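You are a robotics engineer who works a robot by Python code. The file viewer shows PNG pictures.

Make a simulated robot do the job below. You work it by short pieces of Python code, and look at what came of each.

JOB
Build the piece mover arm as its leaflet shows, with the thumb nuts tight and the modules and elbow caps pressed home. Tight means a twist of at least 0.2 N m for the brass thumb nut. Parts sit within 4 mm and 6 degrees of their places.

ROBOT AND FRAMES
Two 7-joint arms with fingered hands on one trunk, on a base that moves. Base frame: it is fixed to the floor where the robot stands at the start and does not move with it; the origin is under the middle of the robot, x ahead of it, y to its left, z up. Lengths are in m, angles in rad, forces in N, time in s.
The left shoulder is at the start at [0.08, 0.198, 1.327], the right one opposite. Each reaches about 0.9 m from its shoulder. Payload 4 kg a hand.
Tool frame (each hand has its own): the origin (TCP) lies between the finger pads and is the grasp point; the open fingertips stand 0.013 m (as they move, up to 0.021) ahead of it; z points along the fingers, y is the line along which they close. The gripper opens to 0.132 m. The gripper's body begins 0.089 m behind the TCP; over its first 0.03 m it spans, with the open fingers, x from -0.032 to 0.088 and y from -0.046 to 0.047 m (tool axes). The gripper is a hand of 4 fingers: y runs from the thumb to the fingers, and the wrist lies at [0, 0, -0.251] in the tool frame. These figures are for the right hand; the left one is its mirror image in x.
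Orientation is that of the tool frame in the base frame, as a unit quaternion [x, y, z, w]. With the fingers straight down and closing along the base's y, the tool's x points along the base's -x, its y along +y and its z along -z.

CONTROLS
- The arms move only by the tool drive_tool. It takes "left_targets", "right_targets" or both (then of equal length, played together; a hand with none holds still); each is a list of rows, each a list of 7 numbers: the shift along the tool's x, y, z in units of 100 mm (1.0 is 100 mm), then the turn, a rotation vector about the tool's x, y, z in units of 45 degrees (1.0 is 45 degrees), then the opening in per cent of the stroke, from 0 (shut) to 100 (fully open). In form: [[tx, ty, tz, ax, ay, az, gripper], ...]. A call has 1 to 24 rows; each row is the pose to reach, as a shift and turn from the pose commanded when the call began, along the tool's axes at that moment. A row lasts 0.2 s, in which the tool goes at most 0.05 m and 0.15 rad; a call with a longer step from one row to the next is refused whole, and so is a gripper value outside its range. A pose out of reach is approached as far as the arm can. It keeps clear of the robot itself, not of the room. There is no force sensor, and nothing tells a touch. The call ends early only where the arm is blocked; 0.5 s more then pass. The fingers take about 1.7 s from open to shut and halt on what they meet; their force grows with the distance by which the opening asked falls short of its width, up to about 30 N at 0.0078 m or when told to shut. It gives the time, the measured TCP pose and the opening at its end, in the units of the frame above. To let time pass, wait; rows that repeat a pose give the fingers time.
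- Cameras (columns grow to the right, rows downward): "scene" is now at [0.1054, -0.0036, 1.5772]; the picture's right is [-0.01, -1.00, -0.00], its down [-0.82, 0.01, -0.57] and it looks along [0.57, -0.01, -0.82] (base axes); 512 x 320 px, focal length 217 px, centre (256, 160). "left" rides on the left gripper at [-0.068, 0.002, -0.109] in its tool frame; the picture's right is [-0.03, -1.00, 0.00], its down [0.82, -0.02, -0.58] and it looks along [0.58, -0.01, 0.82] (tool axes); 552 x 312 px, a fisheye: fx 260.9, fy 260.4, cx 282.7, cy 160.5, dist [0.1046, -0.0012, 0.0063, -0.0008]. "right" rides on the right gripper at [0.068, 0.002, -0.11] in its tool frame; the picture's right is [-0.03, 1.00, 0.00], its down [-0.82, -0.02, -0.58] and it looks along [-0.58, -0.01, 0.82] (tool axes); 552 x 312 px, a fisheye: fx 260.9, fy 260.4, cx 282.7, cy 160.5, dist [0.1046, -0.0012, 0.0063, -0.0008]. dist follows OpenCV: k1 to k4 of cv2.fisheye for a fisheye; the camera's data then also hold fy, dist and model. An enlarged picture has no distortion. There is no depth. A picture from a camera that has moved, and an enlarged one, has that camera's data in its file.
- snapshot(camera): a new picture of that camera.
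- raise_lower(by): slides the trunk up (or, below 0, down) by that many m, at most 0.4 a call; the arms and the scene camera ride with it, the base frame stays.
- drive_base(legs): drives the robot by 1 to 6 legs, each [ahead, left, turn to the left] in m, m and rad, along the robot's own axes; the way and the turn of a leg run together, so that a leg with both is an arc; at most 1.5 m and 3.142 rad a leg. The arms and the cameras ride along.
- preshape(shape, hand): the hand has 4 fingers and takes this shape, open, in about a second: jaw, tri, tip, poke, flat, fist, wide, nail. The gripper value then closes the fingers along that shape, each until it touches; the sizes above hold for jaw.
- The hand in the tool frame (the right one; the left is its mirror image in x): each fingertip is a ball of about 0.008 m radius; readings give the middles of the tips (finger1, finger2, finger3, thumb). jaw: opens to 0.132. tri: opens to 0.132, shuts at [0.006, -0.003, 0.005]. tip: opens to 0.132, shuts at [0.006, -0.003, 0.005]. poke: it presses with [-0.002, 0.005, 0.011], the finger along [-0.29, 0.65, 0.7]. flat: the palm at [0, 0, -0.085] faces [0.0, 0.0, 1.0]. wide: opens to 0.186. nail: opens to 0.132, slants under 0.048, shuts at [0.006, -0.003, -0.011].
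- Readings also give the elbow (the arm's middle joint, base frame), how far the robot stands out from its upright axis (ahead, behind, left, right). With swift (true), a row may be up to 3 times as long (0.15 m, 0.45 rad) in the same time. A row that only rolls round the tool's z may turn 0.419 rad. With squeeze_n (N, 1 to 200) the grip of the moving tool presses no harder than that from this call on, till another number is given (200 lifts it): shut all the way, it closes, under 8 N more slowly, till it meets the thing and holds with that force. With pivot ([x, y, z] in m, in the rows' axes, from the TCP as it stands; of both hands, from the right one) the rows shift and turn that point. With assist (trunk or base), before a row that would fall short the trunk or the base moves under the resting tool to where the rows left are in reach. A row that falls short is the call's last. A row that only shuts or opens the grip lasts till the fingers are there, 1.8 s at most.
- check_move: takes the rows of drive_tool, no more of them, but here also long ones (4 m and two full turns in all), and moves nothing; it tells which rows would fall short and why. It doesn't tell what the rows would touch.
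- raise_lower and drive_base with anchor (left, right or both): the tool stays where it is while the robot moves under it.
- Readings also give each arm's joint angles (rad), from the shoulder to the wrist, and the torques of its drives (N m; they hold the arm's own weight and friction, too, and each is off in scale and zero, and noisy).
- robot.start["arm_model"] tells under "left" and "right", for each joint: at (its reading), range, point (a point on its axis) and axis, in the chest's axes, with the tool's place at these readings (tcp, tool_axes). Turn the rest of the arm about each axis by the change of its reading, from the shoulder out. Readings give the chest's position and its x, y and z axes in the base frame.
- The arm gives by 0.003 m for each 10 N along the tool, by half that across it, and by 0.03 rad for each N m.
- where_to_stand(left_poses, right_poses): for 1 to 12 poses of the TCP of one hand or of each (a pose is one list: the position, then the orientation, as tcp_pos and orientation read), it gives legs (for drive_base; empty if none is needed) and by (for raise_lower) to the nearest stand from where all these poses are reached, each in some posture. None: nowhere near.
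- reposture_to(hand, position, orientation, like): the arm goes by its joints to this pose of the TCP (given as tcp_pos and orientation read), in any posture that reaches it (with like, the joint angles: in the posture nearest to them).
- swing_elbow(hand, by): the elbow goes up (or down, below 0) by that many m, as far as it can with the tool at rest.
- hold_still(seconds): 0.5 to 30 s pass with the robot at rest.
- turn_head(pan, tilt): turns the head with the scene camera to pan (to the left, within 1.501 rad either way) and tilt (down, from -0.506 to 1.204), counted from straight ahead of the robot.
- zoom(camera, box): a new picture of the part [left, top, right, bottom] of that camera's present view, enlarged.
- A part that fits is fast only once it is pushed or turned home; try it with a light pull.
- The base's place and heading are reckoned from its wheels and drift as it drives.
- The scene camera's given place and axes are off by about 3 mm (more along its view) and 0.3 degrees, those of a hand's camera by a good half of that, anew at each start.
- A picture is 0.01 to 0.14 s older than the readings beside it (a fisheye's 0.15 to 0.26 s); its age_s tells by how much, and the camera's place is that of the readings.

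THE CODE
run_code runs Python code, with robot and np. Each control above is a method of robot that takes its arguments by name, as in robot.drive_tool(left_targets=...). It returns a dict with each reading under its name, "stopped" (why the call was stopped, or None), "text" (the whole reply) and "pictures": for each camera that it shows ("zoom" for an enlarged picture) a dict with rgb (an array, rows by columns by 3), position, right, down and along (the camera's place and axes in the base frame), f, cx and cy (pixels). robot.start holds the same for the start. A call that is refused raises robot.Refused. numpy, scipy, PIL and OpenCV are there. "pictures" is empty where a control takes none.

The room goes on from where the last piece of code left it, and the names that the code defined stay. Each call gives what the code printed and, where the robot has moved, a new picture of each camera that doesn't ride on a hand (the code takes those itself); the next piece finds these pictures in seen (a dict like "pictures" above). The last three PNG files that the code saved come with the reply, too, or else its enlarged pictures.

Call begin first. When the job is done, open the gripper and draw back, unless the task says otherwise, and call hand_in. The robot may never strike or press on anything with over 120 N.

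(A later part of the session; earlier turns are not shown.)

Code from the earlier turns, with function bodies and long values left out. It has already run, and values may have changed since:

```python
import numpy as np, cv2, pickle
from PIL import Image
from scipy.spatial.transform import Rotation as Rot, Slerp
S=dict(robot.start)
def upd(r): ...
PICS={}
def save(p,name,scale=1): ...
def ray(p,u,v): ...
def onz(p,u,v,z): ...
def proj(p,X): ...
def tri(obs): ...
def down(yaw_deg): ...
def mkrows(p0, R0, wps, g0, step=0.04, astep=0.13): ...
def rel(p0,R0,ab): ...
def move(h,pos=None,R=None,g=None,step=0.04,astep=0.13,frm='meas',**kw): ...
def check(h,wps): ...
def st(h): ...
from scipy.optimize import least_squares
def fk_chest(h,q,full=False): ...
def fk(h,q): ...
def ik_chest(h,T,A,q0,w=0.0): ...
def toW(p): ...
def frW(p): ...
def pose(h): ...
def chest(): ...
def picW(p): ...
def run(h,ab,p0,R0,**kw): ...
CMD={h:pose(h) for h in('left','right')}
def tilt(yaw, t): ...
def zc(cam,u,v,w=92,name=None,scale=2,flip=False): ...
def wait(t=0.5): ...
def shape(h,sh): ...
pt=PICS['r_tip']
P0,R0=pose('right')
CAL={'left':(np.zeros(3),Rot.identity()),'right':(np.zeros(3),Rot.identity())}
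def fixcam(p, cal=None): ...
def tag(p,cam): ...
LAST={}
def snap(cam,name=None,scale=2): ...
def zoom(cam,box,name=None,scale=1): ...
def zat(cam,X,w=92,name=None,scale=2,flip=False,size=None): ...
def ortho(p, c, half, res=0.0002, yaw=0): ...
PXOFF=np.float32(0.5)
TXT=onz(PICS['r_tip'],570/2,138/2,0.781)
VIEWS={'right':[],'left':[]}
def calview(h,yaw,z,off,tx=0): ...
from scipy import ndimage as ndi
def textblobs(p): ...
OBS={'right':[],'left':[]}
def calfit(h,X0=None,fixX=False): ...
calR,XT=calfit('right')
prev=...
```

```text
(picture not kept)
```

```python
# nominal mount from averaged readings
def mount_est(h,views):
    t=np.mean([p['Rt'].inv().apply(p['raw']['position']-p['Pt']) for p in views],0)
    Rm=Rot.from_matrix(np.array([p['Rt'].inv().as_matrix()@np.c_[p['raw']['right'],p['raw']['down'],p['raw']['along']] for p in views])).mean()
    return t,Rm
MNT={'right':mount_est('right',VIEWS['right'])}; print(MNT['right'][0],MNT['right'][1].as_matrix().T)
LOG=[]
def calview2(h,yaw,z,off):
    R=down(yaw); sg=1 if h=='right' else -1
    P=np.array([TXT[0],TXT[1],z])+R.apply([sg*off[0],off[1],0])
    r=move(h,P,R,frm='cmd'); wait(1.0)
    p=zat(h,TXT,size=0.125); p['cmd']=CMD[h]; p['q']=np.array(S[h+'_joint angles']); p['chest']=chest(); VIEWS[h].append(p); uv=textblobs(p)
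    if uv is None: print('skip'); return
    OBS[h].append((p,uv)); LOG.append((p,uv))
    Pc,Rc=CMD[h]
    q=fixcam(p); e1=(np.array([onz(q,u,v,XT[0,2]) for u,v in uv])-XT).mean(0)*1000
    p2=dict(p); t,Rm=MNT[h]; M=(Rc*Rm).as_matrix(); p2['raw']=dict(position=Pc+Rc.apply(t),right=M[:,0],down=M[:,1],along=M[:,2]); p2['Rt']=Rc
    q=fixcam(p2); e2=(np.array([onz(q,u,v,XT[0,2]) for u,v in uv])-XT).mean(0)*1000
    Rcam=Rot.from_matrix(np.c_[p['raw']['right'],p['raw']['down'],p['raw']['along']])*Rm.inv(); Pcam=p['raw']['position']-Rcam.apply(t)
    print(yaw,'e_read',e1[:2].round(1),'e_cmd',e2[:2].round(1),'tcp-cmd',((p['Pt']-Pc)*1000).round(1),((p['Rt']*Rc.inv()).as_rotvec()*1000).round(1),'cam-cmd',((Pcam-Pc)*1000).round(1),((Rcam*Rc.inv()).as_rotvec()*1000).round(1))
for a in [(0,0.88,(0,0)),(0,0.88,(0.002,0)),(0,0.88,(0,0)),(0,0.88,(0,0.002)),(0,0.88,(0,0)),(0,0.90,(0,0)),(0,0.88,(0,0)),(0,0.88,(0.03,0)),(0,0.88,(0,0)),(0,0.88,(-0.03,0)),(0,0.88,(0,0)),(45,0.88,(0,0)),(90,0.88,(0,0)),(135,0.88,(0,0)),(90,0.88,(0,0)),(0,0.88,(0,0)),(-60,0.88,(0,0)),(0,0.88,(0,0))]:
    calview2('right',*a)
Image.new('RGB',(8,8)).save('n.png')
```

```text
[ 0.069   0.0016 -0.1096] [[-0.0255  0.9997  0.0001]
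 [-0.816  -0.0208 -0.5777]
 [-0.5775 -0.0148  0.8163]]
0 e_read [2.2 0. ] e_cmd [-1.2  2.4] tcp-cmd [ 1.4 -2.2 -2. ] [ 4.2  1.6 -2.6] cam-cmd [ 3.3 -2.7  0. ] [ 4.1 -0.2 -3.4]
0 e_read [ 0.7 -0.3] e_cmd [-2.4  2.3] tcp-cmd [ 1.7 -3.   0.7] [ 4.2  1.6 -2.6] cam-cmd [ 3.5 -2.9 -0.8] [ 3.1  1.6 -3.4]
0 e_read [ 0.8 -0.3] e_cmd [-1.8  2.4] tcp-cmd [ 0.7 -2.5  0.2] [ 4.2  1.6 -2.6] cam-cmd [ 2.4 -3.1  0.8] [ 4.1  0.1 -1.5]
0 e_read [-0.5 -1.2] e_cmd [-2.6  1.6] tcp-cmd [ 2.6 -1.   0.3] [ 4.2  1.6 -2.6] cam-cmd [ 2.2 -3.   0.1] [ 2.6  1.2 -2.6]
0 e_read [-0.1 -0.1] e_cmd [-2.   1.2] tcp-cmd [ 0.9 -1.4  0.9] [ 4.2  1.6 -2.6] cam-cmd [ 1.7 -1.6  1.4] [ 2.9  1.9 -1.2]
0 e_read [ 0.9 -1. ] e_cmd [-1.7  1.7] tcp-cmd [ 0.7 -0.6  0.6] [ 4.2  1.6 -2.6] cam-cmd [ 2.4 -3.1  0.7] [ 3.3  0.7 -5.2]
0 e_read [ 0.1 -0. ] e_cmd [-2.   1.4] tcp-cmd [ 1.2 -1.6  1.8] [ 4.2  1.6 -2.6] cam-cmd [ 1.9 -1.8  1.4] [ 3.4  1.9 -1.3]
0 e_read [ 1.1 -0. ] e_cmd [-0.9  2.4] tcp-cmd [ 0.4 -2.3  0.7] [ 4.2  1.6 -2.6] cam-cmd [ 1.6 -2.8  1.5] [ 3.9  2.4 -2.7]
0 e_read [ 0.9 -0.2] e_cmd [0.9 2.4] tcp-cmd [-2.  -2.5 -0.4] [ 4.2  1.6 -2.6] cam-cmd [-0.  -2.9  0.1] [ 3.4  0.8 -3.5]
0 e_read [ 0.7 -0.4] e_cmd [-1.7  1.2] tcp-cmd [ 1.  -1.9  0.6] [ 4.  -0.4 -2.6] cam-cmd [ 2.3 -2.1  0.9] [ 4.4  0.8 -2. ]
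0 e_read [0.8 0.4] e_cmd [-3.   2.1] tcp-cmd [ 2.5 -2.7 -0.6] [ 4.2  1.6 -2.6] cam-cmd [ 4.2 -2.  -1. ] [ 4.   0.7 -2.7]
45 e_read [0.  0.4] e_cmd [-0.8  1.9] tcp-cmd [-0.2 -1.7 -0.5] [0.7 4.4 4.3] cam-cmd [ 1.1 -1.7  0.6] [0.3 5.  3.6]
90 e_read [-0.3 -0.5] e_cmd [-0.6  1.6] tcp-cmd [ 0.2 -1.7 -0.4] [-0.7  7.2  1.1] cam-cmd [ 0.9 -2.3  0.7] [-0.5  6.   2.1]
135 e_read [-0.7  0.5] e_cmd [0.3 1.7] tcp-cmd [-0.3 -1.2  0.7] [-1.7  5.4  0.1] cam-cmd [-0.1 -1.5  1.4] [-0.8  6.   1.3]
90 e_read [ 0.5 -0.1] e_cmd [0.2 1.7] tcp-cmd [-0.1 -1.8 -0.6] [1.5 1.3 2.4] cam-cmd [ 0.4 -1.7 -0.4] [-0.3  0.3  3.3]
0 e_read [ 0.6 -0.7] e_cmd [-0.7  1.4] tcp-cmd [-1.  -3.   1.3] [ 6.6  5.4 -0.6] cam-cmd [ 1.1 -2.6  1.5] [5.1 2.5 1. ]
-60 e_read [ 0.1 -0.3] e_cmd [-1.7  2.5] tcp-cmd [ 0.3 -2.4  0.1] [-0.5  2.8  2.9] cam-cmd [ 1.9 -2.5  1.5] [1.2 2.3 5.3]
0 e_read [ 0.9 -0.8] e_cmd [-0.8  1.8] tcp-cmd [-0.2 -2.1  0.8] [-3.6  4.4 -0.6] cam-cmd [ 1.9 -2.3  1.1] [-2.8  5.8 -1.8]
at 139 s; pictures: scene, n.png
```

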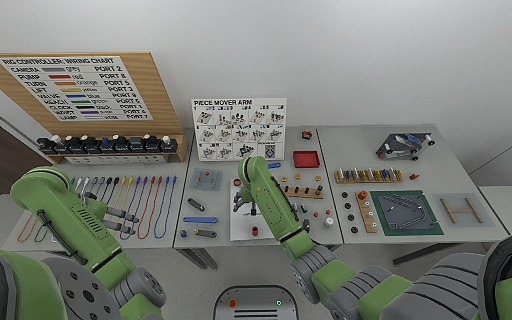

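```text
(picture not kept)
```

```python
MNT={'right':mount_est('right',VIEWS['right'])}
calR,XT=calfit('right',XT); CAL['right']=calR; print(XT[[0,-1]])
def resync(h,dp=None,dr=None):
    P,R=CMD[h]; CMD[h]=(P+np.array(dp),Rot.from_rotvec(dr)*R)
resync('right',[0.001,-0.0021,0.0005],[0.001,0.003,0.0])
def zooms(cam,c,half,w=100):
    p=snap(cam); hx,hy=(half,half) if np.isscalar(half) else half
    g=np.array([[c[0]+a*hx,c[1]+b*hy,c[2]] for a in np.linspace(-1,1,9) for b in np.linspace(-1,1,9)])
    uv=proj(p,g); H_,W_=p['rgb'].shape[:2]
    lo=np.clip(uv.min(0),0,[W_,H_]);hi=np.clip(uv.max(0),0,[W_,H_]); n=np.maximum(1,np.ceil((hi-lo)/(w*0.85))).astype(int); out=[]
    for i in range(n[0]):
        for j in range(n[1]):
            u,v=lo+(hi-lo)*(np.array([i,j])+0.5)/n
            l=int(np.clip(u-w/2,0,W_-w));t=int(np.clip(v-w/2,0,H_-w))
            out.append(zoom(cam,[l,t,l+w,t+w]))
    return out
def shiftpics(ps,d):
    out=[]
    for p in ps:
        q=dict(p);q['position']=p['position']+d;out.append(q)
    return out
def ortho(ps,c,half,res=0.0002,yaw=0):
    if isinstance(ps,dict): ps=[ps]
    hx,hy=(half,half) if np.isscalar(half) else half
    nx=int(round(2*hx/res));ny=int(round(2*hy/res))
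    a=-(np.arange(nx)-(nx-1)/2)*res; b=-(np.arange(ny)-(ny-1)/2)*res
    A,B=np.meshgrid(a,b,indexing='ij'); cs,sn=np.cos(np.radians(yaw)),np.sin(np.radians(yaw))
    X=np.stack([c[0]+A*cs-B*sn,c[1]+A*sn+B*cs,np.full_like(A,c[2])],-1).reshape(-1,3)
    out=np.zeros((nx,ny,3),np.uint8); best=np.zeros((nx,ny))
    for p in ps:
        uv=proj(p,X).reshape(nx,ny,2).astype(np.float32)-PXOFF; H_,W_=p['rgb'].shape[:2]
        m=np.minimum(np.minimum(uv[...,0],W_-1-uv[...,0]),np.minimum(uv[...,1],H_-1-uv[...,1]))
        im=cv2.remap(np.asarray(p['rgb']).astype(np.uint8),uv[...,0],uv[...,1],cv2.INTER_CUBIC)
        k=m>best; out[k]=im[k]; best[k]=m[k]
    return out
def gam(im,g=0.7): return (255*(im/255.)**g).astype(np.uint8)
def textshift(h):
    p=zat(h,TXT,size=0.125); uv=textblobs(p)
    if uv is None: print('no text'); return np.zeros(3)
    return -(np.array([onz(p,u,v,XT[0,2]) for u,v in uv])-XT).mean(0)
ZB=XT[0,2]
SV={}
for nm,yaw,P in (('a',0,[0.49,0.005,0.92]),('b',90,[0.52,0.005,0.92]),('c',179,[0.55,0.005,0.92])):
    move('right',P,down(yaw),frm='cmd'); wait(0.8); st('right')
    d=textshift('right'); print(d)
    SV[nm]=shiftpics(zooms('right',[0.54,0.008,ZB+0.02],(0.085,0.1)),d)
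    Image.fromarray(gam(ortho(SV[nm],[0.55,0.008,ZB+0.012],(0.085,0.105),0.0002))).save('o%s.png'%nm)
```

```text
dt mm [ 1.6017 -0.5757  0.8029] rot deg [-0.3347 -0.4571 -0.1223] z 0.7891559917283049
[ 0.17 -0.29] [0.18 0.07]
[-0.35  0.74] [0.04 0.05]
[-0.82  0.66] [0.05 0.14]
[-0.12  0.5 ] [0.04 0.08]
[ 0.21 -0.37] [0.05 0.03]
[0.25 0.3 ] [0.05 0.01]
[0.65 0.19] [0.02 0.07]
[-0.09 -0.77] [0.12 0.21]
[-0.77  0.98] [0.1  0.15]
[-0.73 -0.83] [0.11 0.05]
[-0.19  0.45] [0.14 0.04]
[0.53 1.58] [0.09 0.07]
[-0.36 -0.79] [0.04 0.08]
[-0.54  0.25] [0.13 0.09]
[0.68 1.02] [0.13 0.09]
[-0.29 -1.86] [0.05 0.05]
[ 0.1  -0.31] [0.11 0.04]
[ 0.13 -0.42] [0.03 0.02]
[1.04 0.91] [0.05 0.01]
[-0.08  0.49] [0.09 0.05]
[ 0.82 -0.6 ] [0.07 0.08]
[-0.19  0.31] [0.04 0.04]
[-0.17 -0.66] [0.09 0.03]
[-0.01 -0.46] [0.03 0.03]
[ 0.24 -0.41] [0.09 0.06]
[-0.64 -0.38] [0.15 0.03]
[-0.51  0.04] [0.08 0.09]
[-0.42  0.72] [0.04 0.14]
[-0.15 -0.66] [0.06 0.04]
[0.42 0.25] [0.06 0.05]
[ 0.53 -0.26] [0.02 0.02]
[0.04 0.2 ] [0.05 0.12]
[ 0.58 -0.52] [0.11 0.02]
[[ 0.4441  0.0442  0.7892]
 [ 0.4473 -0.0356  0.7892]]
right t=140.4 [0.4885 0.0064 0.9184] z [-0.0044 -0.0036 -1.    ] yaw -0.0 w 0.132 q [-0.456  0.269  0.18   1.379  2.292  2.313  1.18 ]
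[ 0.0006  0.0001 -0.    ]
right t=144.2 [0.5198 0.0056 0.9204] z [-0.0015 -0.0013 -1.    ] yaw 90.1 w 0.132 q [-0.428  0.316  0.278  1.178  2.354  2.213 -0.358]
[ 0.0005  0.0005 -0.    ]
right t=147.7 [0.5496 0.0079 0.9213] z [ 0. -0. -1.] yaw 179.0 w 0.132 q [-0.405  0.375  0.363  0.96   2.428  2.094 -1.862]
no text
[0. 0. 0.]
at 148 s; pictures: scene, oa.png, ob.png, oc.png
```

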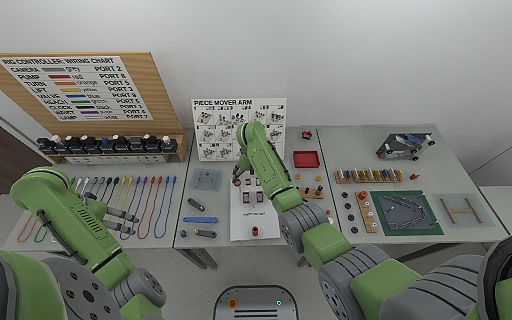

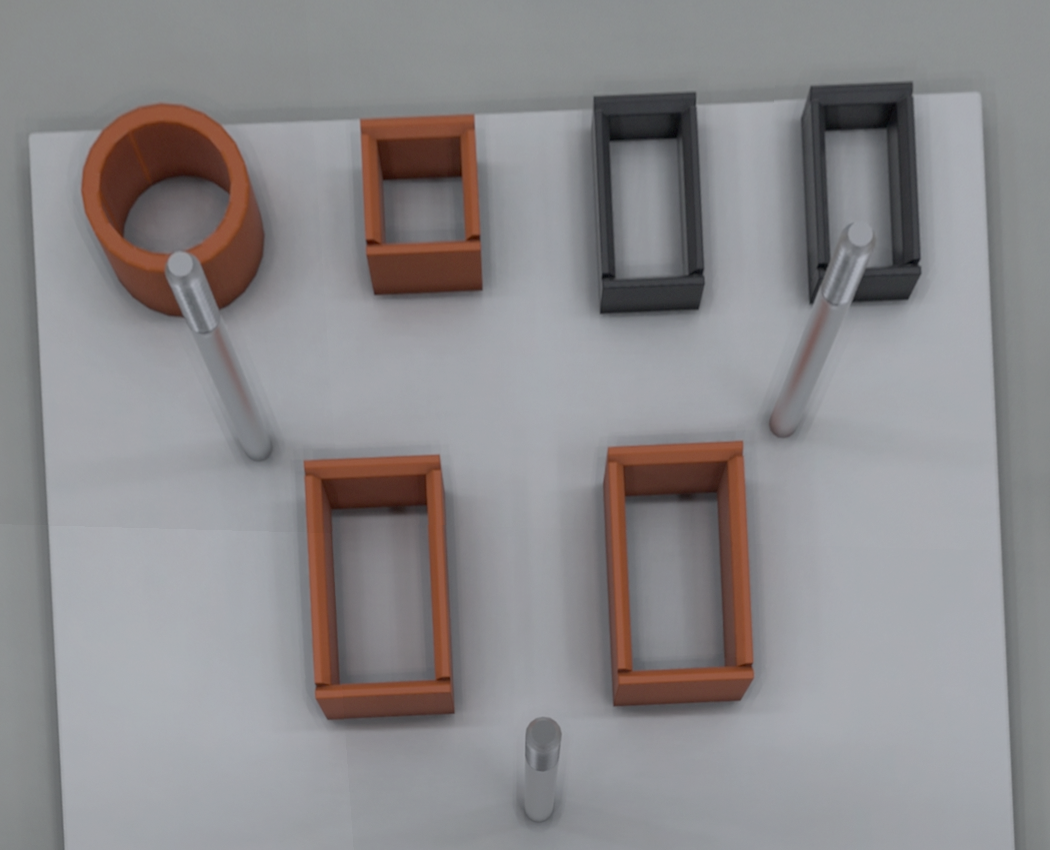

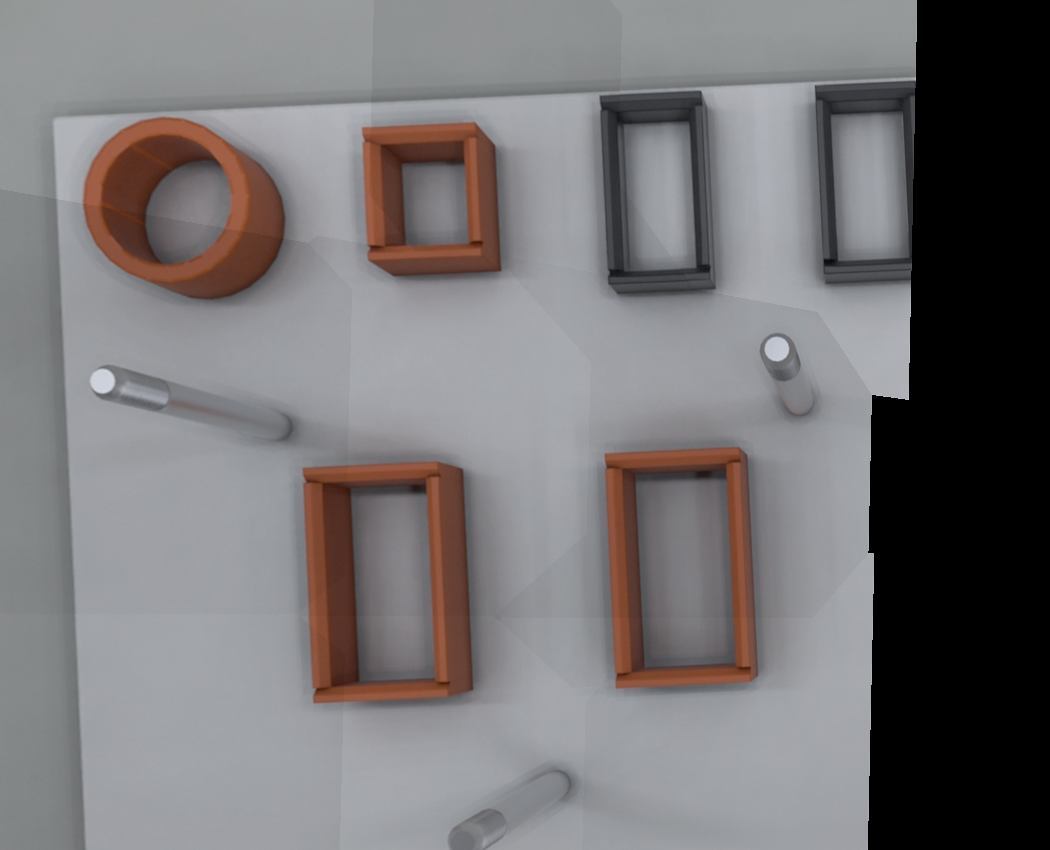

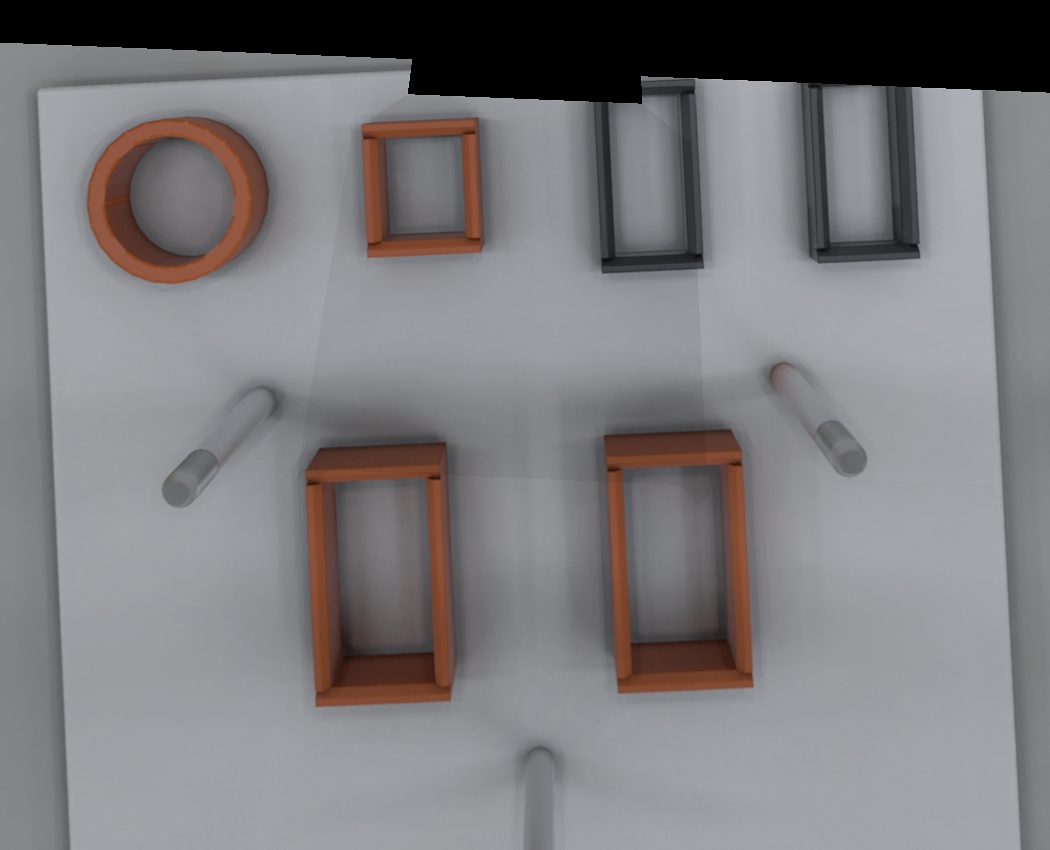

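```python
def opx(c,half,res,u,v,yaw=0):
    hx,hy=(half,half) if np.isscalar(half) else half
    nx=int(round(2*hx/res));ny=int(round(2*hy/res)); A=-(v-(nx-1)/2)*res;B=-(u-(ny-1)/2)*res
    cs,sn=np.cos(np.radians(yaw)),np.sin(np.radians(yaw))
    return np.array([c[0]+A*cs-B*sn,c[1]+A*sn+B*cs,c[2]])
def trirays(rs):
    A=np.zeros((3,3));b=np.zeros(3);R=[]
    for o,X in rs:
        d=X-o;d=d/np.linalg.norm(d);M=np.eye(3)-np.outer(d,d);A+=M;b+=M@o;R.append((o,M))
    X=np.linalg.solve(A,b)
    return X,[round(float(np.linalg.norm(M@(X-o)))*1000,2) for o,M in R]
def T3(geo,**kw): return trirays([(SV[k][0]['position'],opx(*geo,*uv)) for k,uv in kw.items()])
geo=([0.55,0.008,ZB+0.012],(0.085,0.105),0.0002)
F=dict(
 studL=dict(a=(180,264),b=(102,381),c=(178,492)),
 studR=dict(a=(860,234),b=(777,348),c=(851,461)),
 studM=dict(a=(544,731),b=(462,842)),
 ring=dict(a=(165,187),b=(167,200),c=(170,201)),
 sL_TL=dict(a=(305,461),b=(303,468)), sL_TR=dict(a=(440,455),b=(438,462)),
 sL_BL=dict(b=(314,702),c=(317,706)), sL_BR=dict(b=(448,696),c=(451,700)),
 sR_TL=dict(a=(608,447),b=(605,454)), sR_TR=dict(a=(743,441),b=(740,448)),
 sR_BL=dict(b=(616,687),c=(618,693)), sR_BR=dict(b=(751,681),c=(753,686)),
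 v_TL=dict(a=(360,119),b=(362,128),c=(362,123)), v_TR=dict(a=(474,114),b=(475,123),c=(476,118)),
 v_BL=dict(b=(369,260),c=(368,257)), v_BR=dict(c=(482,251),b=(482,255)),
 g1_TL=dict(a=(594,97),b=(600,96)), g1_TR=dict(a=(696,93),b=(701,92),c=(695,80)),
 g1_BL=dict(b=(608,284),c=(602,272)),g1_BR=dict(b=(710,279),c=(704,268)),
 g2_TL=dict(a=(811,87),b=(815,86)),g2_BL=dict(b=(823,273),c=(817,262)),
 bTL=dict(a=(29,133),b=(53,118),c=(38,91)),
 baseL=dict(a=(257,447),b=(278,426),c=(262,402)), baseR=dict(a=(784,423),b=(799,401),c=(784,377)), baseM=dict(a=(539,808),b=(557,784),c=(540,761)))
FX={}
for k,v in F.items():
    X,e=T3(geo,**v); FX[k]=X; print(k,(X*1000).round(1),'h %.1f'%((X[2]-ZB)*1000),e)
```

```text
studL [551.9  63.9 843.1] h 53.9 [0.33, 0.38, 0.13]
studR [557.  -46.4 843.1] h 53.9 [0.39, 0.08, 0.41]
studM [476.2   4.8 842.9] h 53.7 [0.17, 0.17]
ring [594.8  78.4 803.7] h 14.5 [0.82, 0.74, 0.37]
sL_TL [541.2  51.2 803.7] h 14.5 [0.22, 0.22]
sL_TR [542.4  24.5 803.6] h 14.5 [0.23, 0.23]
sL_BL [494.7  49.1 803. ] h 13.9 [0.02, 0.02]
sL_BR [495.9  22.6 803. ] h 13.9 [0.02, 0.02]
sR_TL [543.9  -8.6 803.9] h 14.7 [0.16, 0.16]
sR_TR [545.1 -35.3 803.9] h 14.7 [0.16, 0.16]
sR_BL [497.6 -10.7 803.4] h 14.2 [0.16, 0.16]
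sR_BR [498.8 -37.4 803.1] h 13.9 [0.11, 0.11]
v_TL [610.   40.5 801.6] h 12.5 [0.6, 0.82, 0.35]
v_TR [611.   17.8 801.7] h 12.6 [0.56, 0.82, 0.41]
v_BL [583.3  39.5 800. ] h 10.8 [0.08, 0.08]
v_BR [584.4  16.8 799.9] h 10.7 [0.22, 0.22]
g1_TL [616.8  -6.3 799.3] h 10.1 [0.39, 0.39]
g1_TR [618.6 -26.7 797.9] h 8.7 [0.42, 0.64, 0.31]
g1_BL [579.5  -7.6 796.1] h 6.9 [0.18, 0.18]
g1_BR [580.4 -28.5 796.4] h 7.2 [0.12, 0.12]
g2_TL [618.4 -49.8 799.8] h 10.7 [0.26, 0.26]
g2_BL [581.6 -51.5 796.4] h 7.2 [0.12, 0.12]
bTL [616.3 110.7 790.4] h 1.2 [1.09, 0.71, 0.62]
baseL [551.3  63.5 790.1] h 1.0 [0.61, 0.33, 0.29]
baseR [556.5 -46.2 790.3] h 1.2 [0.14, 0.16, 0.1]
baseM [475.9   4.9 789.8] h 0.7 [0.08, 0.15, 0.1]
at 148 s; pictures: none, as the robot has not moved
```

```python
ZT=ZB-0.006
def go(h,P=None,R=None,g=None,**kw):
    P0,R0=CMD[h]
    if R is not None and np.isscalar(R): R=down(R)
    return move(h,P0 if P is None else P,R0 if R is None else R,g,frm='cmd',**kw)
def yawof(R):
    m=R.as_matrix(); return np.degrees(np.arctan2(-m[0,1],m[1,1]))
go('right',[0.50,-0.1,0.93],90)
geo=([0.41,-0.22,ZT+0.02],(0.08,0.1),0.0002)
for nm,yaw,P in (('b',90,[0.41,-0.24,0.93]),('a',0,[0.39,-0.22,0.93])):
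    go('right',P,yaw); wait(0.8); st('right')
    SV[nm]=zooms('right',geo[0],geo[1])
    Image.fromarray(gam(ortho(SV[nm],*geo))).save('o%s.png'%nm)
```

```text
right t=153.2 [ 0.4085 -0.2397  0.9298] z [ 0.0015  0.0013 -1.    ] yaw 90.2 w 0.132 q [ 0.136 -0.316  0.602  1.616  2.201  2.443 -1.082]
right t=157.0 [ 0.3896 -0.219   0.9298] z [-0.002   0.0002 -1.    ] yaw 0.1 w 0.132 q [ 0.08  -0.258  0.379  1.829  2.117  2.548  0.464]
at 157 s; pictures: scene, ob.png, oa.png
```

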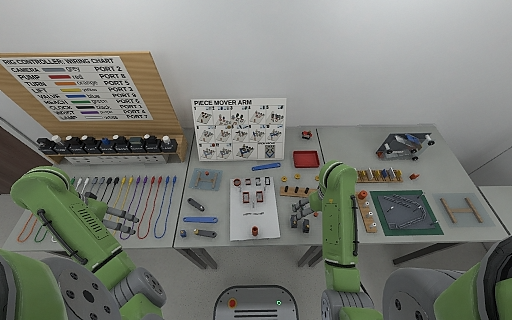

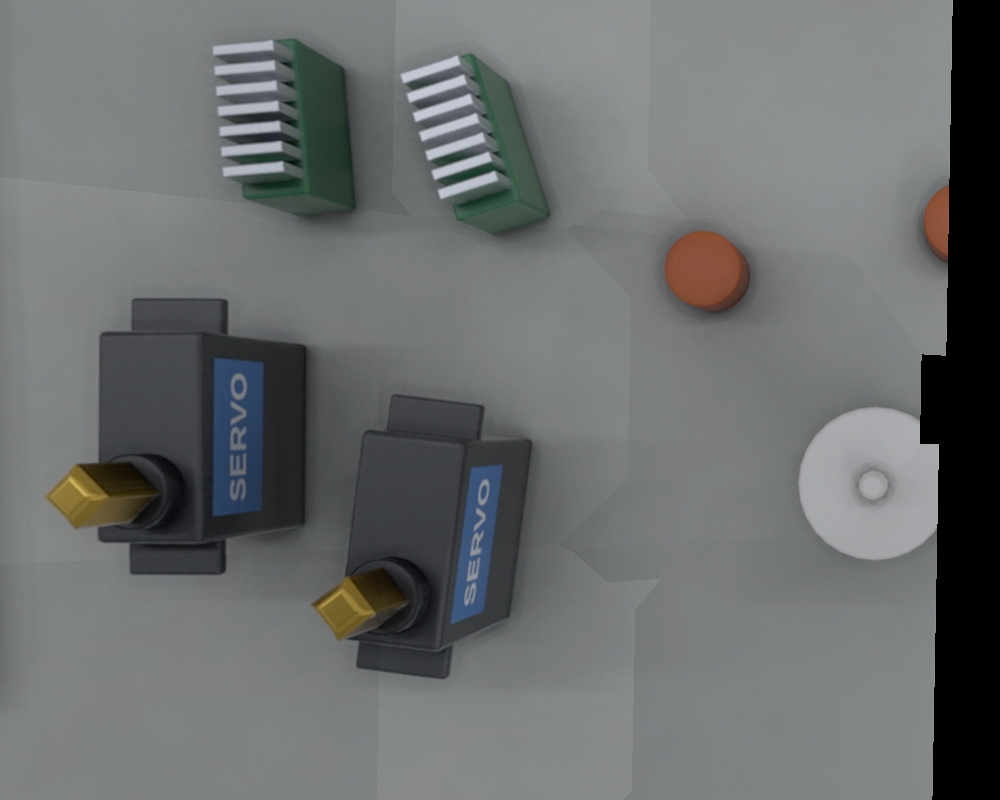

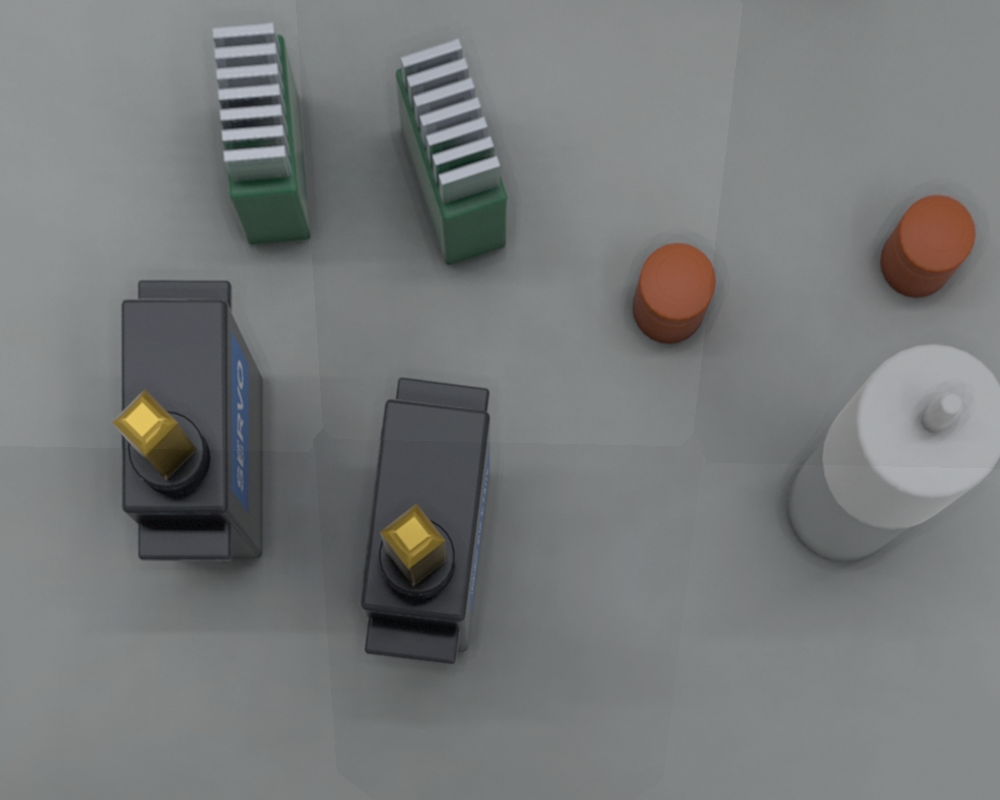

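```python
F=dict(
 s1_TL=dict(a=(122,300),b=(100,333)), s1_TR=dict(a=(226,300),b=(203,333)), s1_BL=dict(a=(124,512),b=(98,541)), s1_BR=dict(a=(227,512),b=(201,542)),
 s1_shaft=dict(a=(143,418),b=(68,496)), s1_tabTL=dict(a=(138,281),b=(132,298)), s1_tabBR=dict(a=(231,559),b=(225,574)), s1_botBR=dict(a=(262,556),b=(304,524)),
 s2_TL=dict(a=(386,400),b=(364,431)), s2_TR=dict(a=(489,412),b=(467,441)), s2_BL=dict(a=(361,609),b=(343,638)), s2_BR=dict(a=(465,620),b=(443,649)),
 s2_shaft=dict(a=(413,534),b=(339,608)),
 g1_finTL=dict(a=(213,29),b=(213,45)), g1_finTR=dict(a=(273,24),b=(273,40)), g1_finBL=dict(a=(225,162),b=(224,178)), g1_finBR=dict(a=(286,157),b=(284,173)),
 g1_topBL=dict(a=(228,184),b=(243,198)), g1_botBR=dict(a=(310,238),b=(355,209)),
 g2_finTL=dict(a=(400,57),b=(400,74)), g2_finTR=dict(a=(459,39),b=(459,56)), g2_finBL=dict(a=(441,185),b=(441,200)), g2_finBR=dict(a=(500,167),b=(500,182)),
 g2_topBL=dict(a=(442,207),b=(457,221)), g2_botBR=dict(a=(505,244),b=(550,215)),
 cap1=dict(a=(678,280),b=(703,268)), pumptop=dict(a=(931,420),b=(875,483)), pumptip=dict(a=(949,404),b=(873,484)))
def dump(F):
    for k,v in F.items():
        X,e=T3(geo,**v); FX[k]=X; print(k,(X*1000).round(1),'h %.1f'%((X[2]-ZT)*1000),e)
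dump(F)
SV0=dict(SV); geo0=geo
geo=([0.55,-0.21,ZT+0.02],(0.07,0.11),0.0002)
for nm,yaw,P in (('a',0,[0.51,-0.21,0.94]),('b',90,[0.55,-0.26,0.94])):
    go('right',P,yaw); wait(0.8); st('right')
    SV[nm]=zooms('right',geo[0],geo[1])
    Image.fromarray(gam(ortho(SV[nm],*geo))).save('o%s.png'%nm)
```

```text
s1_TL [ 422.8 -149.4  817. ] h 33.8 [0.72, 0.72]
s1_TR [ 422.8 -168.9  817.1] h 33.9 [0.68, 0.68]
s1_BL [ 383.3 -149.4  816.8] h 33.7 [0.27, 0.27]
s1_BR [ 383.2 -168.9  817.1] h 33.9 [0.33, 0.33]
s1_shaft [ 393.3 -159.1  837.6] h 54.4 [0.37, 0.37]
s1_tabTL [ 430.2 -150.   809.2] h 26.0 [0.7, 0.7]
s1_tabBR [ 376.2 -168.   808.7] h 25.5 [0.62, 0.62]
s1_botBR [ 383.5 -168.8  782.1] h -1.1 [0.61, 0.61]
s2_TL [ 404.3 -198.9  816.3] h 33.2 [0.65, 0.65]
s2_TR [ 402.3 -218.3  815.8] h 32.7 [0.53, 0.53]
s2_BL [ 365.1 -194.2  815. ] h 31.8 [0.79, 0.79]
s2_BR [ 363.  -213.8  815.9] h 32.7 [0.54, 0.54]
s2_shaft [ 373.9 -205.   836.5] h 53.4 [0.2, 0.2]
g1_finTL [ 480.4 -164.3  807.2] h 24.0 [0.95, 0.95]
g1_finTR [ 481.4 -176.1  807.1] h 23.9 [0.96, 0.96]
g1_finBL [ 454.1 -166.8  807.6] h 24.4 [0.93, 0.93]
g1_finBR [ 455.  -178.7  807.7] h 24.6 [0.88, 0.88]
g1_topBL [ 451.6 -167.   803. ] h 19.9 [1.79, 1.79]
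g1_botBR [ 452.5 -179.5  781.9] h -1.3 [0.98, 0.98]
g2_finTL [ 474.7 -201.1  807.3] h 24.1 [1.07, 1.07]
g2_finTR [ 478.3 -212.7  807.2] h 24.0 [1.08, 1.08]
g2_finBL [ 449.9 -209.1  806.9] h 23.7 [0.98, 0.98]
g2_finBR [ 453.5 -220.7  806.8] h 23.7 [0.99, 0.99]
g2_topBL [ 447.1 -209.8  802.7] h 19.5 [1.9, 1.9]
g2_botBR [ 451.3 -222.   781.7] h -1.4 [1.03, 1.03]
cap1 [ 438.2 -257.9  792.8] h 9.6 [0.87, 0.87]
pumptop [ 395.3 -296.4  830.8] h 47.6 [0.6, 0.6]
pumptip [ 395.5 -296.6  838.1] h 55.0 [0.44, 0.44]
right t=159.7 [ 0.51   -0.2093  0.9406] z [-0.002   0.0002 -1.    ] yaw 0.1 w 0.132 q [0.031 0.15  0.295 1.468 2.18  2.466 0.576]
right t=163.7 [ 0.5496 -0.26    0.9405] z [-0.0015 -0.0013 -1.    ] yaw 90.1 w 0.132 q [ 0.14   0.243  0.396  1.201  2.283  2.328 -1.002]
at 164 s; pictures: scene, oa.png, ob.png
```

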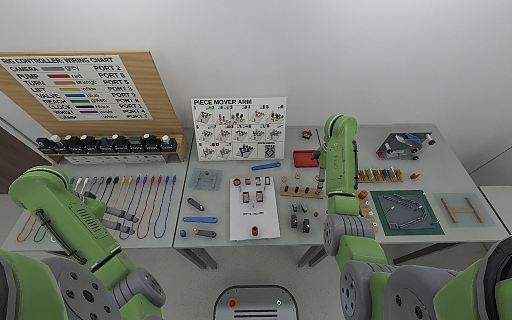

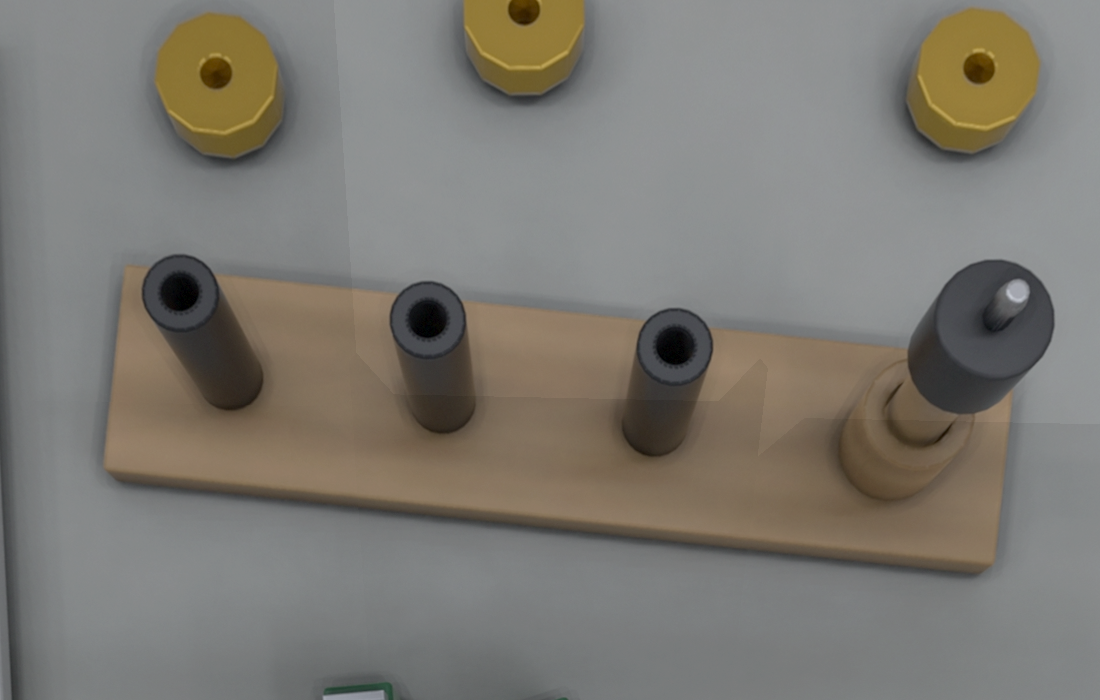

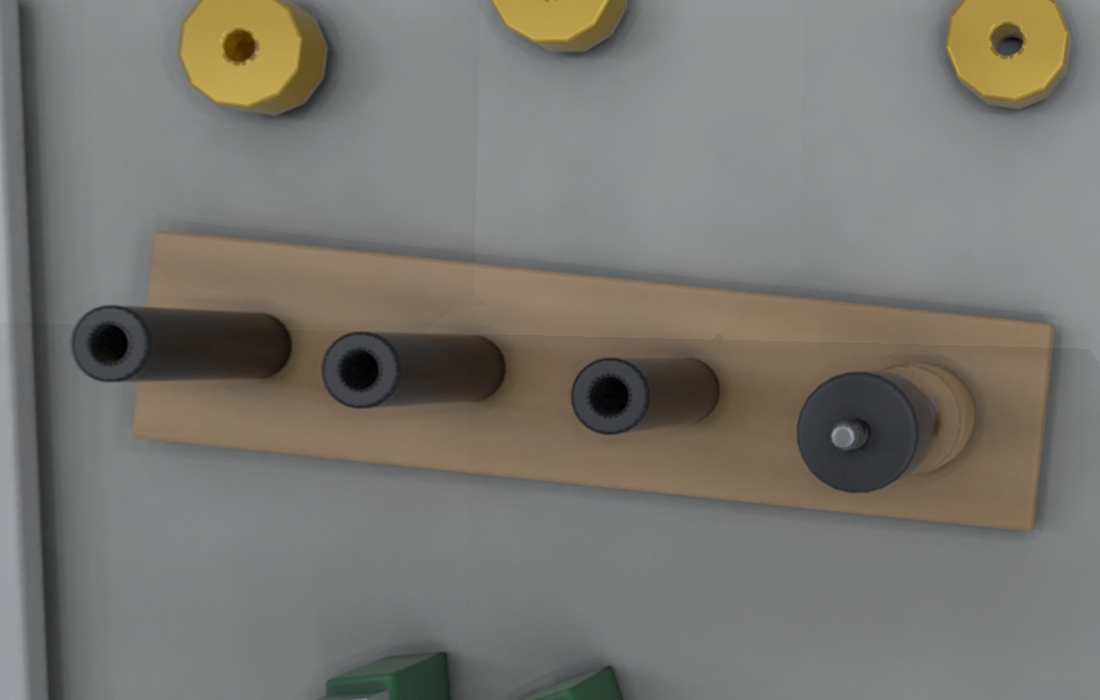

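```python
F=dict(sp1=dict(a=(180,292),b=(110,343)),sp2=dict(a=(428,319),b=(360,370)),sp3=dict(a=(675,346),b=(609,396)),
 pintop=dict(a=(995,319),b=(857,432)),pintip=dict(a=(1016,291),b=(845,435)),
 nut1=dict(a=(216,72),b=(239,46)),nut3=dict(a=(979,67),b=(1007,40)),nut2=dict(a=(524,8),b=(549,-19)),
 rackTL=dict(a=(125,266),b=(156,231)),rackBR=dict(a=(994,565),b=(1034,529)))
dump(F)
SV1=dict(SV); geo1=geo
go('right',[0.42,-0.30,0.95],0); st('right')
# left
st('left'); CMD['left']=pose('left')
go('left',[0.40,0.2,0.95],179); st('left')
def calview3(h,yaw,z,off):
    R=down(yaw); sg=1 if h=='right' else -1
    P=np.array([TXT[0],TXT[1],z])+R.apply([sg*off[0],off[1],0])
    r=go(h,P,R); wait(0.8)
    p=zat(h,TXT,size=0.125); p['cmd']=CMD[h]; VIEWS[h].append(p); uv=textblobs(p)
    Pc,Rc=CMD[h]
    print(yaw,'tcp-cmd',((p['Pt']-Pc)*1000).round(1),((p['Rt']*Rc.inv()).as_rotvec()*1000).round(1),np.array(S[h+'_joint angles']).round(2))
    if uv is None: print('skip'); return
    OBS[h].append((p,uv))
for a in [(179,0.92,(0,0)),(179,0.88,(0.0,0)),(179,0.875,(0.03,0)),(179,0.875,(-0.02,0)),(135,0.88,(0,0)),(90,0.88,(0.02,0)),(90,0.92,(-0.02,0))]:
    calview3('left',*a)
Image.new('RGB',(8,8)).save('n.png')
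```

```text
sp1 [ 550.7 -142.4  826.3] h 43.2 [0.65, 0.65]
sp2 [ 545.9 -187.4  826.1] h 42.9 [0.57, 0.57]
sp3 [ 541.1 -232.3  825.6] h 42.5 [0.54, 0.54]
pintop [ 536.  -282.6  847. ] h 63.8 [0.52, 0.52]
pintip [ 536.2 -282.7  855.7] h 72.6 [0.39, 0.39]
nut1 [ 613.1 -140.2  792.4] h 9.2 [0.36, 0.36]
nut3 [ 614.8 -300.1  791. ] h 7.9 [0.17, 0.17]
nut2 [ 626.8 -204.6  791.8] h 8.6 [0.33, 0.33]
rackTL [ 574.8 -119.7  788.3] h 5.1 [0.51, 0.51]
rackBR [ 511.6 -305.2  786. ] h 2.8 [0.07, 0.07]
right t=166.8 [ 0.419  -0.3004  0.9486] z [ 0.  0. -1.] yaw -0.0 w 0.132 q [ 0.305 -0.138  0.445  1.691  2.026  2.663  0.15 ]
left t=166.8 [0.3294 0.4494 1.0103] z [ 0.002  -0.0002 -1.    ] yaw 179.2 w 0.1318 q [ 0.785 -0.367  0.977  1.452  1.85   2.862 -0.525]
left t=168.7 [0.4002 0.1988 0.953 ] z [ 0. -0. -1.] yaw 179.2 w 0.1318 q [-0.007 -0.421  0.761  1.599  2.135  2.525  0.557]
179 tcp-cmd [ 1.1 -1.1  1.5] [ 0.  -0.   2.7] [-0.5   0.02  0.46  1.37  2.28  2.34  1.18]
179 tcp-cmd [-0.3 -1.3  0.3] [-0.   0.   2.7] [-0.5   0.06  0.35  1.33  2.39  2.15  1.3 ]
179 tcp-cmd [-0.3 -1.9 -0.5] [ 0.  -0.   0.7] [-0.53 -0.03  0.36  1.41  2.39  2.16  1.33]
179 tcp-cmd [ 0.2 -2.3  0.7] [-0.   0.   0.7] [-0.48  0.13  0.31  1.26  2.42  2.1   1.31]
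135 tcp-cmd [ 1.  -2.6  0.3] [ 1.9  3.5 -0.5] [-0.5   0.04  0.4   1.28  2.4   2.13  0.55]
90 tcp-cmd [ 0.2 -0.5 -1.3] [ 1.  -4.4  1.1] [-0.45 -0.04  0.49  1.26  2.41  2.12 -0.27]
90 tcp-cmd [ 1.4 -3.5 -0.1] [ 1.  -4.4  1.1] [-0.54  0.    0.56  1.24  2.32  2.26 -0.28]
at 184 s; pictures: scene, n.png
```

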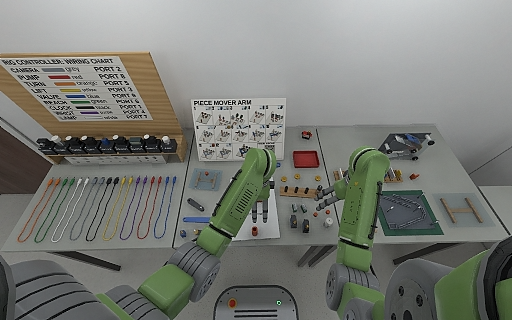

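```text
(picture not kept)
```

```python
for a in [(45,0.88,(0,0)),(0,0.88,(0.0,0)),(0,0.92,(0.04,0)),(60,0.875,(0.05,0)),(120,0.91,(-0.03,0)),(179,0.93,(0.06,0)),(225,0.88,(0,0)),(260,0.88,(0.02,0)),(260,0.92,(-0.02,0)),(179,0.9,(0,0))]:
    calview3('left',*a)
calL,_=calfit('left',XT,fixX=True); CAL['left']=calL
MNT['left']=mount_est('left',VIEWS['left']); print(MNT['left'][0])
dp=np.mean([p['Pt']-p['cmd'][0] for p in VIEWS['left']],0); dr=np.mean([(p['Rt']*p['cmd'][1].inv()).as_rotvec() for p in VIEWS['left']],0); print(dp,dr); resync('left',dp,dr)
geo=([0.40,0.225,ZT+0.01],(0.11,0.1),0.00022)
go('left',[0.42,0.1,0.94],179)
for nm,yaw,P in (('a',179,[0.35,0.225,0.93]),('b',90,[0.40,0.27,0.93])):
    go('left',P,yaw); wait(0.8); st('left')
    SV[nm]=zooms('left',geo[0],geo[1])
    Image.fromarray(gam(ortho(SV[nm],*geo))).save('o%s.png'%nm)
```

```text
45 tcp-cmd [-0.  -0.3 -0.8] [-1.2  3.8  2.6] [-0.5  -0.04  0.56  1.17  2.43  2.09 -1.  ]
0 tcp-cmd [ 2.2 -0.9  0.7] [0.2 2.  5.3] [-0.5  -0.07  0.64  1.1   2.44  2.06 -1.77]
0 tcp-cmd [ 1.  -1.2 -0.2] [0.2 2.  5.3] [-0.46  0.04  0.68  1.02  2.39  2.16 -1.87]
60 tcp-cmd [ 1.3 -2.8 -0.2] [ 2.   5.3 -3.2] [-0.38  0.    0.52  1.16  2.44  2.07 -0.85]
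120 tcp-cmd [ 0.1 -1.4  0.6] [ 1.6 -1.2  0.3] [-0.53  0.09  0.46  1.22  2.35  2.22  0.27]
179 tcp-cmd [ 0.5 -1.2 -1.3] [2.6 5.8 2.7] [-0.57 -0.15  0.5   1.56  2.19  2.46  1.17]
225 tcp-cmd [ 0.3 -1.2  0.1] [ 3.1 -3.2 -0.1] [-0.5   0.12  0.22  1.41  2.38  2.17  2.09]
260 tcp-cmd [ 0.2 -1.  -1.1] [0.5 2.8 1.3] [-0.54  0.16  0.18  1.41  2.38  2.17  2.75]
260 tcp-cmd [ 0.5 -1.  -1.7] [0.5 2.8 1.3] [-0.45  0.08  0.29  1.5   2.24  2.39  2.52]
179 tcp-cmd [ 0.9 -0.9 -1.2] [0.2 2.  2.7] [-0.49  0.06  0.36  1.37  2.33  2.25  1.24]
dt mm [-1.7318 -1.1034 -3.232 ] rot deg [-0.1096  0.266   0.5272] z 0.32683491243947366
[0.39 1.49] [0.04 0.12]
[-0.3  -0.08] [0.03 0.18]
[ 0.48 -0.17] [0.11 0.16]
[1.08 2.44] [0.05 0.14]
[ 0.06 -0.36] [0.04 0.21]
[1.37 0.43] [0.14 0.07]
[ 0.94 -2.16] [0.19 0.33]
[ 0.36 -2.28] [0.28 0.06]
[-0.04 -1.91] [0.21 0.16]
[-0.47 -1.71] [0.2 0.1]
[ 0.71 -1.02] [0.22 0.03]
[ 0.99 -0.2 ] [0.05 0.31]
[0.2  2.17] [0.06 0.14]
[-1.49  0.93] [0.17 0.16]
[-1.54  0.5 ] [0.23 0.17]
[-1.92  0.44] [0.31 0.03]
[-0.82  1.65] [0.04 0.19]
[-0.0684  0.0017 -0.1091]
[ 0.0006 -0.0015 -0.0002] [0.0008 0.001  0.0016]
left t=213.4 [0.3477 0.2215 0.9302] z [-0.002   0.0002 -1.    ] yaw 179.2 w 0.1318 q [ 0.08  -0.522  0.623  1.796  2.204  2.438  0.536]
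left t=217.2 [0.4011 0.2705 0.9288] z [ 0.0025 -0.0031 -1.    ] yaw 89.8 w 0.1318 q [ 0.216 -0.461  0.859  1.442  2.29   2.321 -1.075]
at 217 s; pictures: scene, oa.png, ob.png
```

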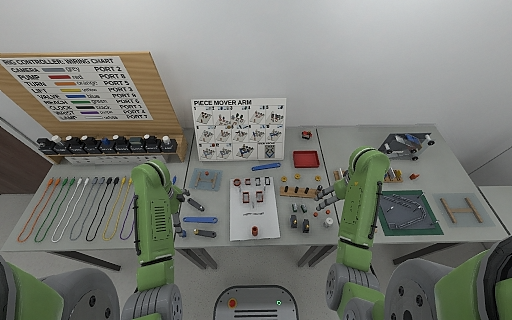

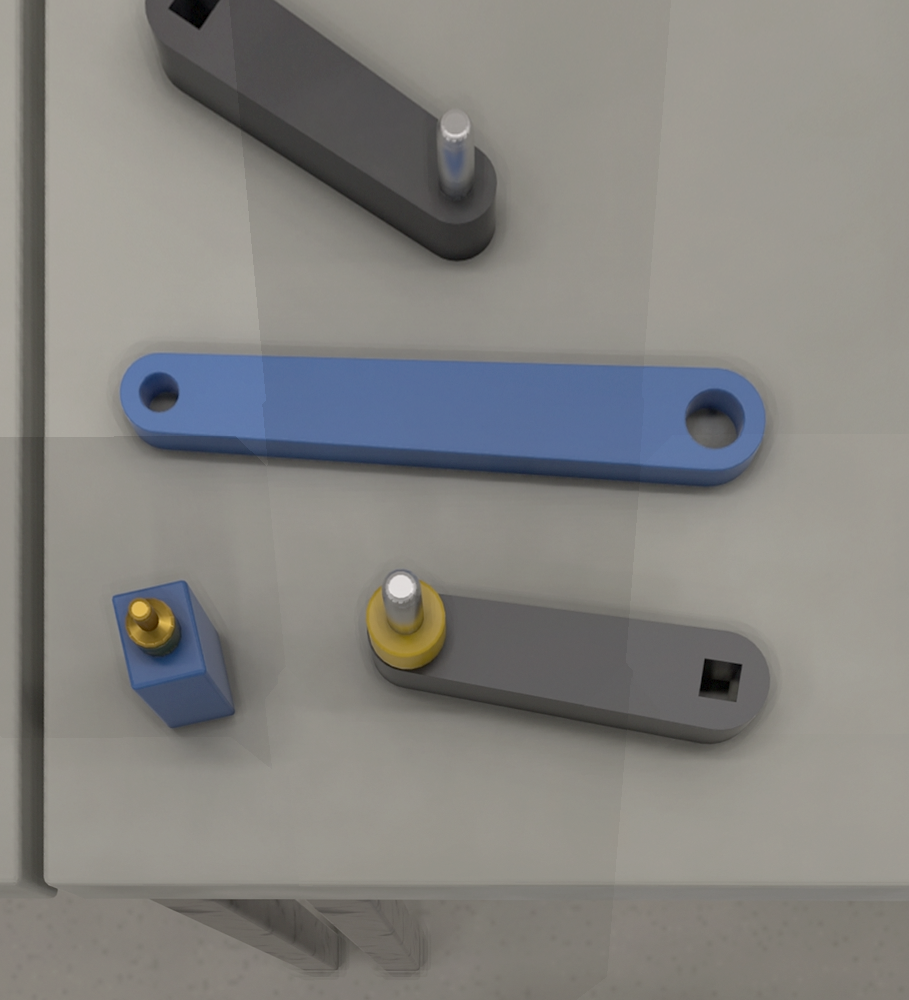

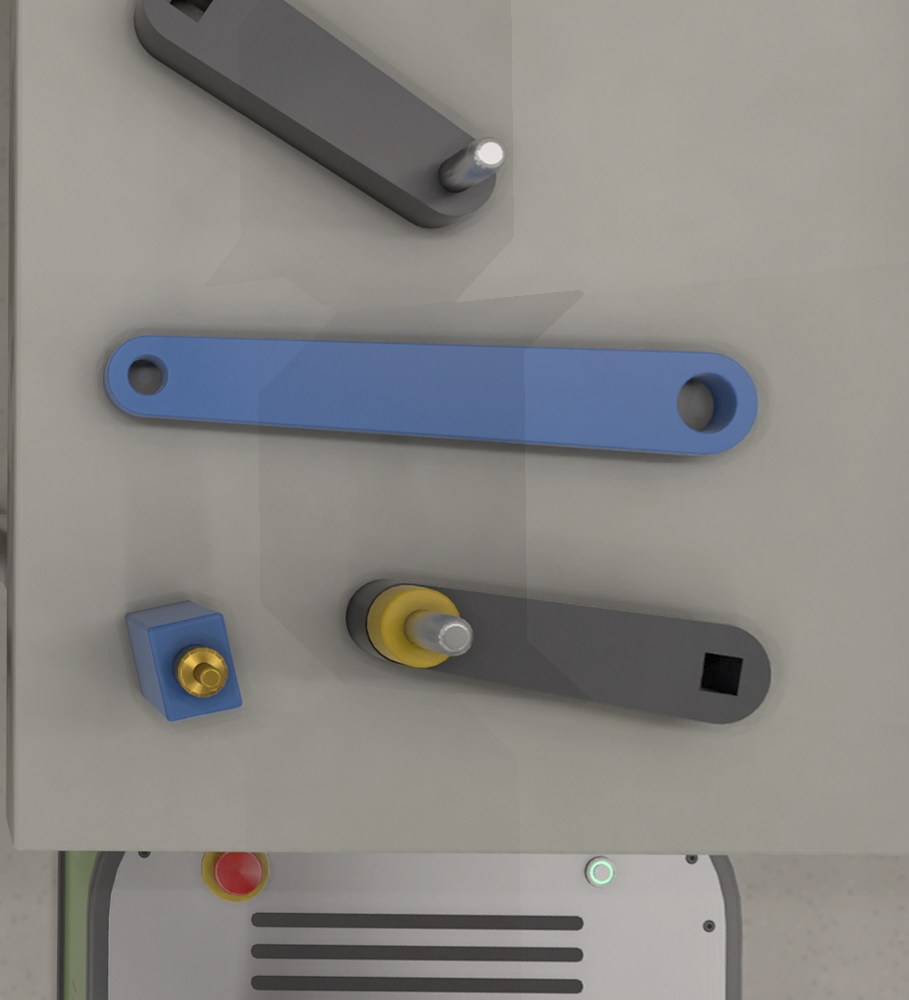

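```python
calL,XTL=calfit('left',XT); CAL['left']=calL; print((XTL-XT).mean(0)*1000)
for k in 'ab': SV[k]=[fixcam(p) for p in SV[k]]
for nm in 'ab': Image.fromarray(gam(ortho(SV[nm],*geo))).save('o%s.png'%nm)
```

```text
dt mm [-2.6012 -0.3693 -0.1901] rot deg [-0.1131  0.3022  0.2337] z 0.7851315209923939
[0.34 0.37] [0.   0.07]
[-0.35 -1.19] [0.03 0.02]
[ 0.27 -1.31] [0.09 0.01]
[1.12 1.37] [0.05 0.06]
[-0.94 -0.7 ] [0.04 0.05]
[0.13 1.12] [0.01 0.21]
[-0.15 -1.03] [0.04 0.14]
[ 0.02 -0.49] [0.01 0.02]
[ 0.79 -0.02] [0.03 0.02]
[ 0.14 -0.12] [0.05 0.07]
[-0.19  0.02] [0.01 0.08]
[-0.08  0.06] [0.05 0.11]
[-0.17  1.  ] [0.03 0.02]
[-0.3  -0.04] [0.02 0.01]
[0.14 0.15] [0.01 0.18]
[0.11 0.29] [0.02 0.04]
[-0.87  0.53] [0.01 0.01]
[-1.4946 -0.4216 -4.0245]
at 217 s; pictures: oa.png, ob.png
```

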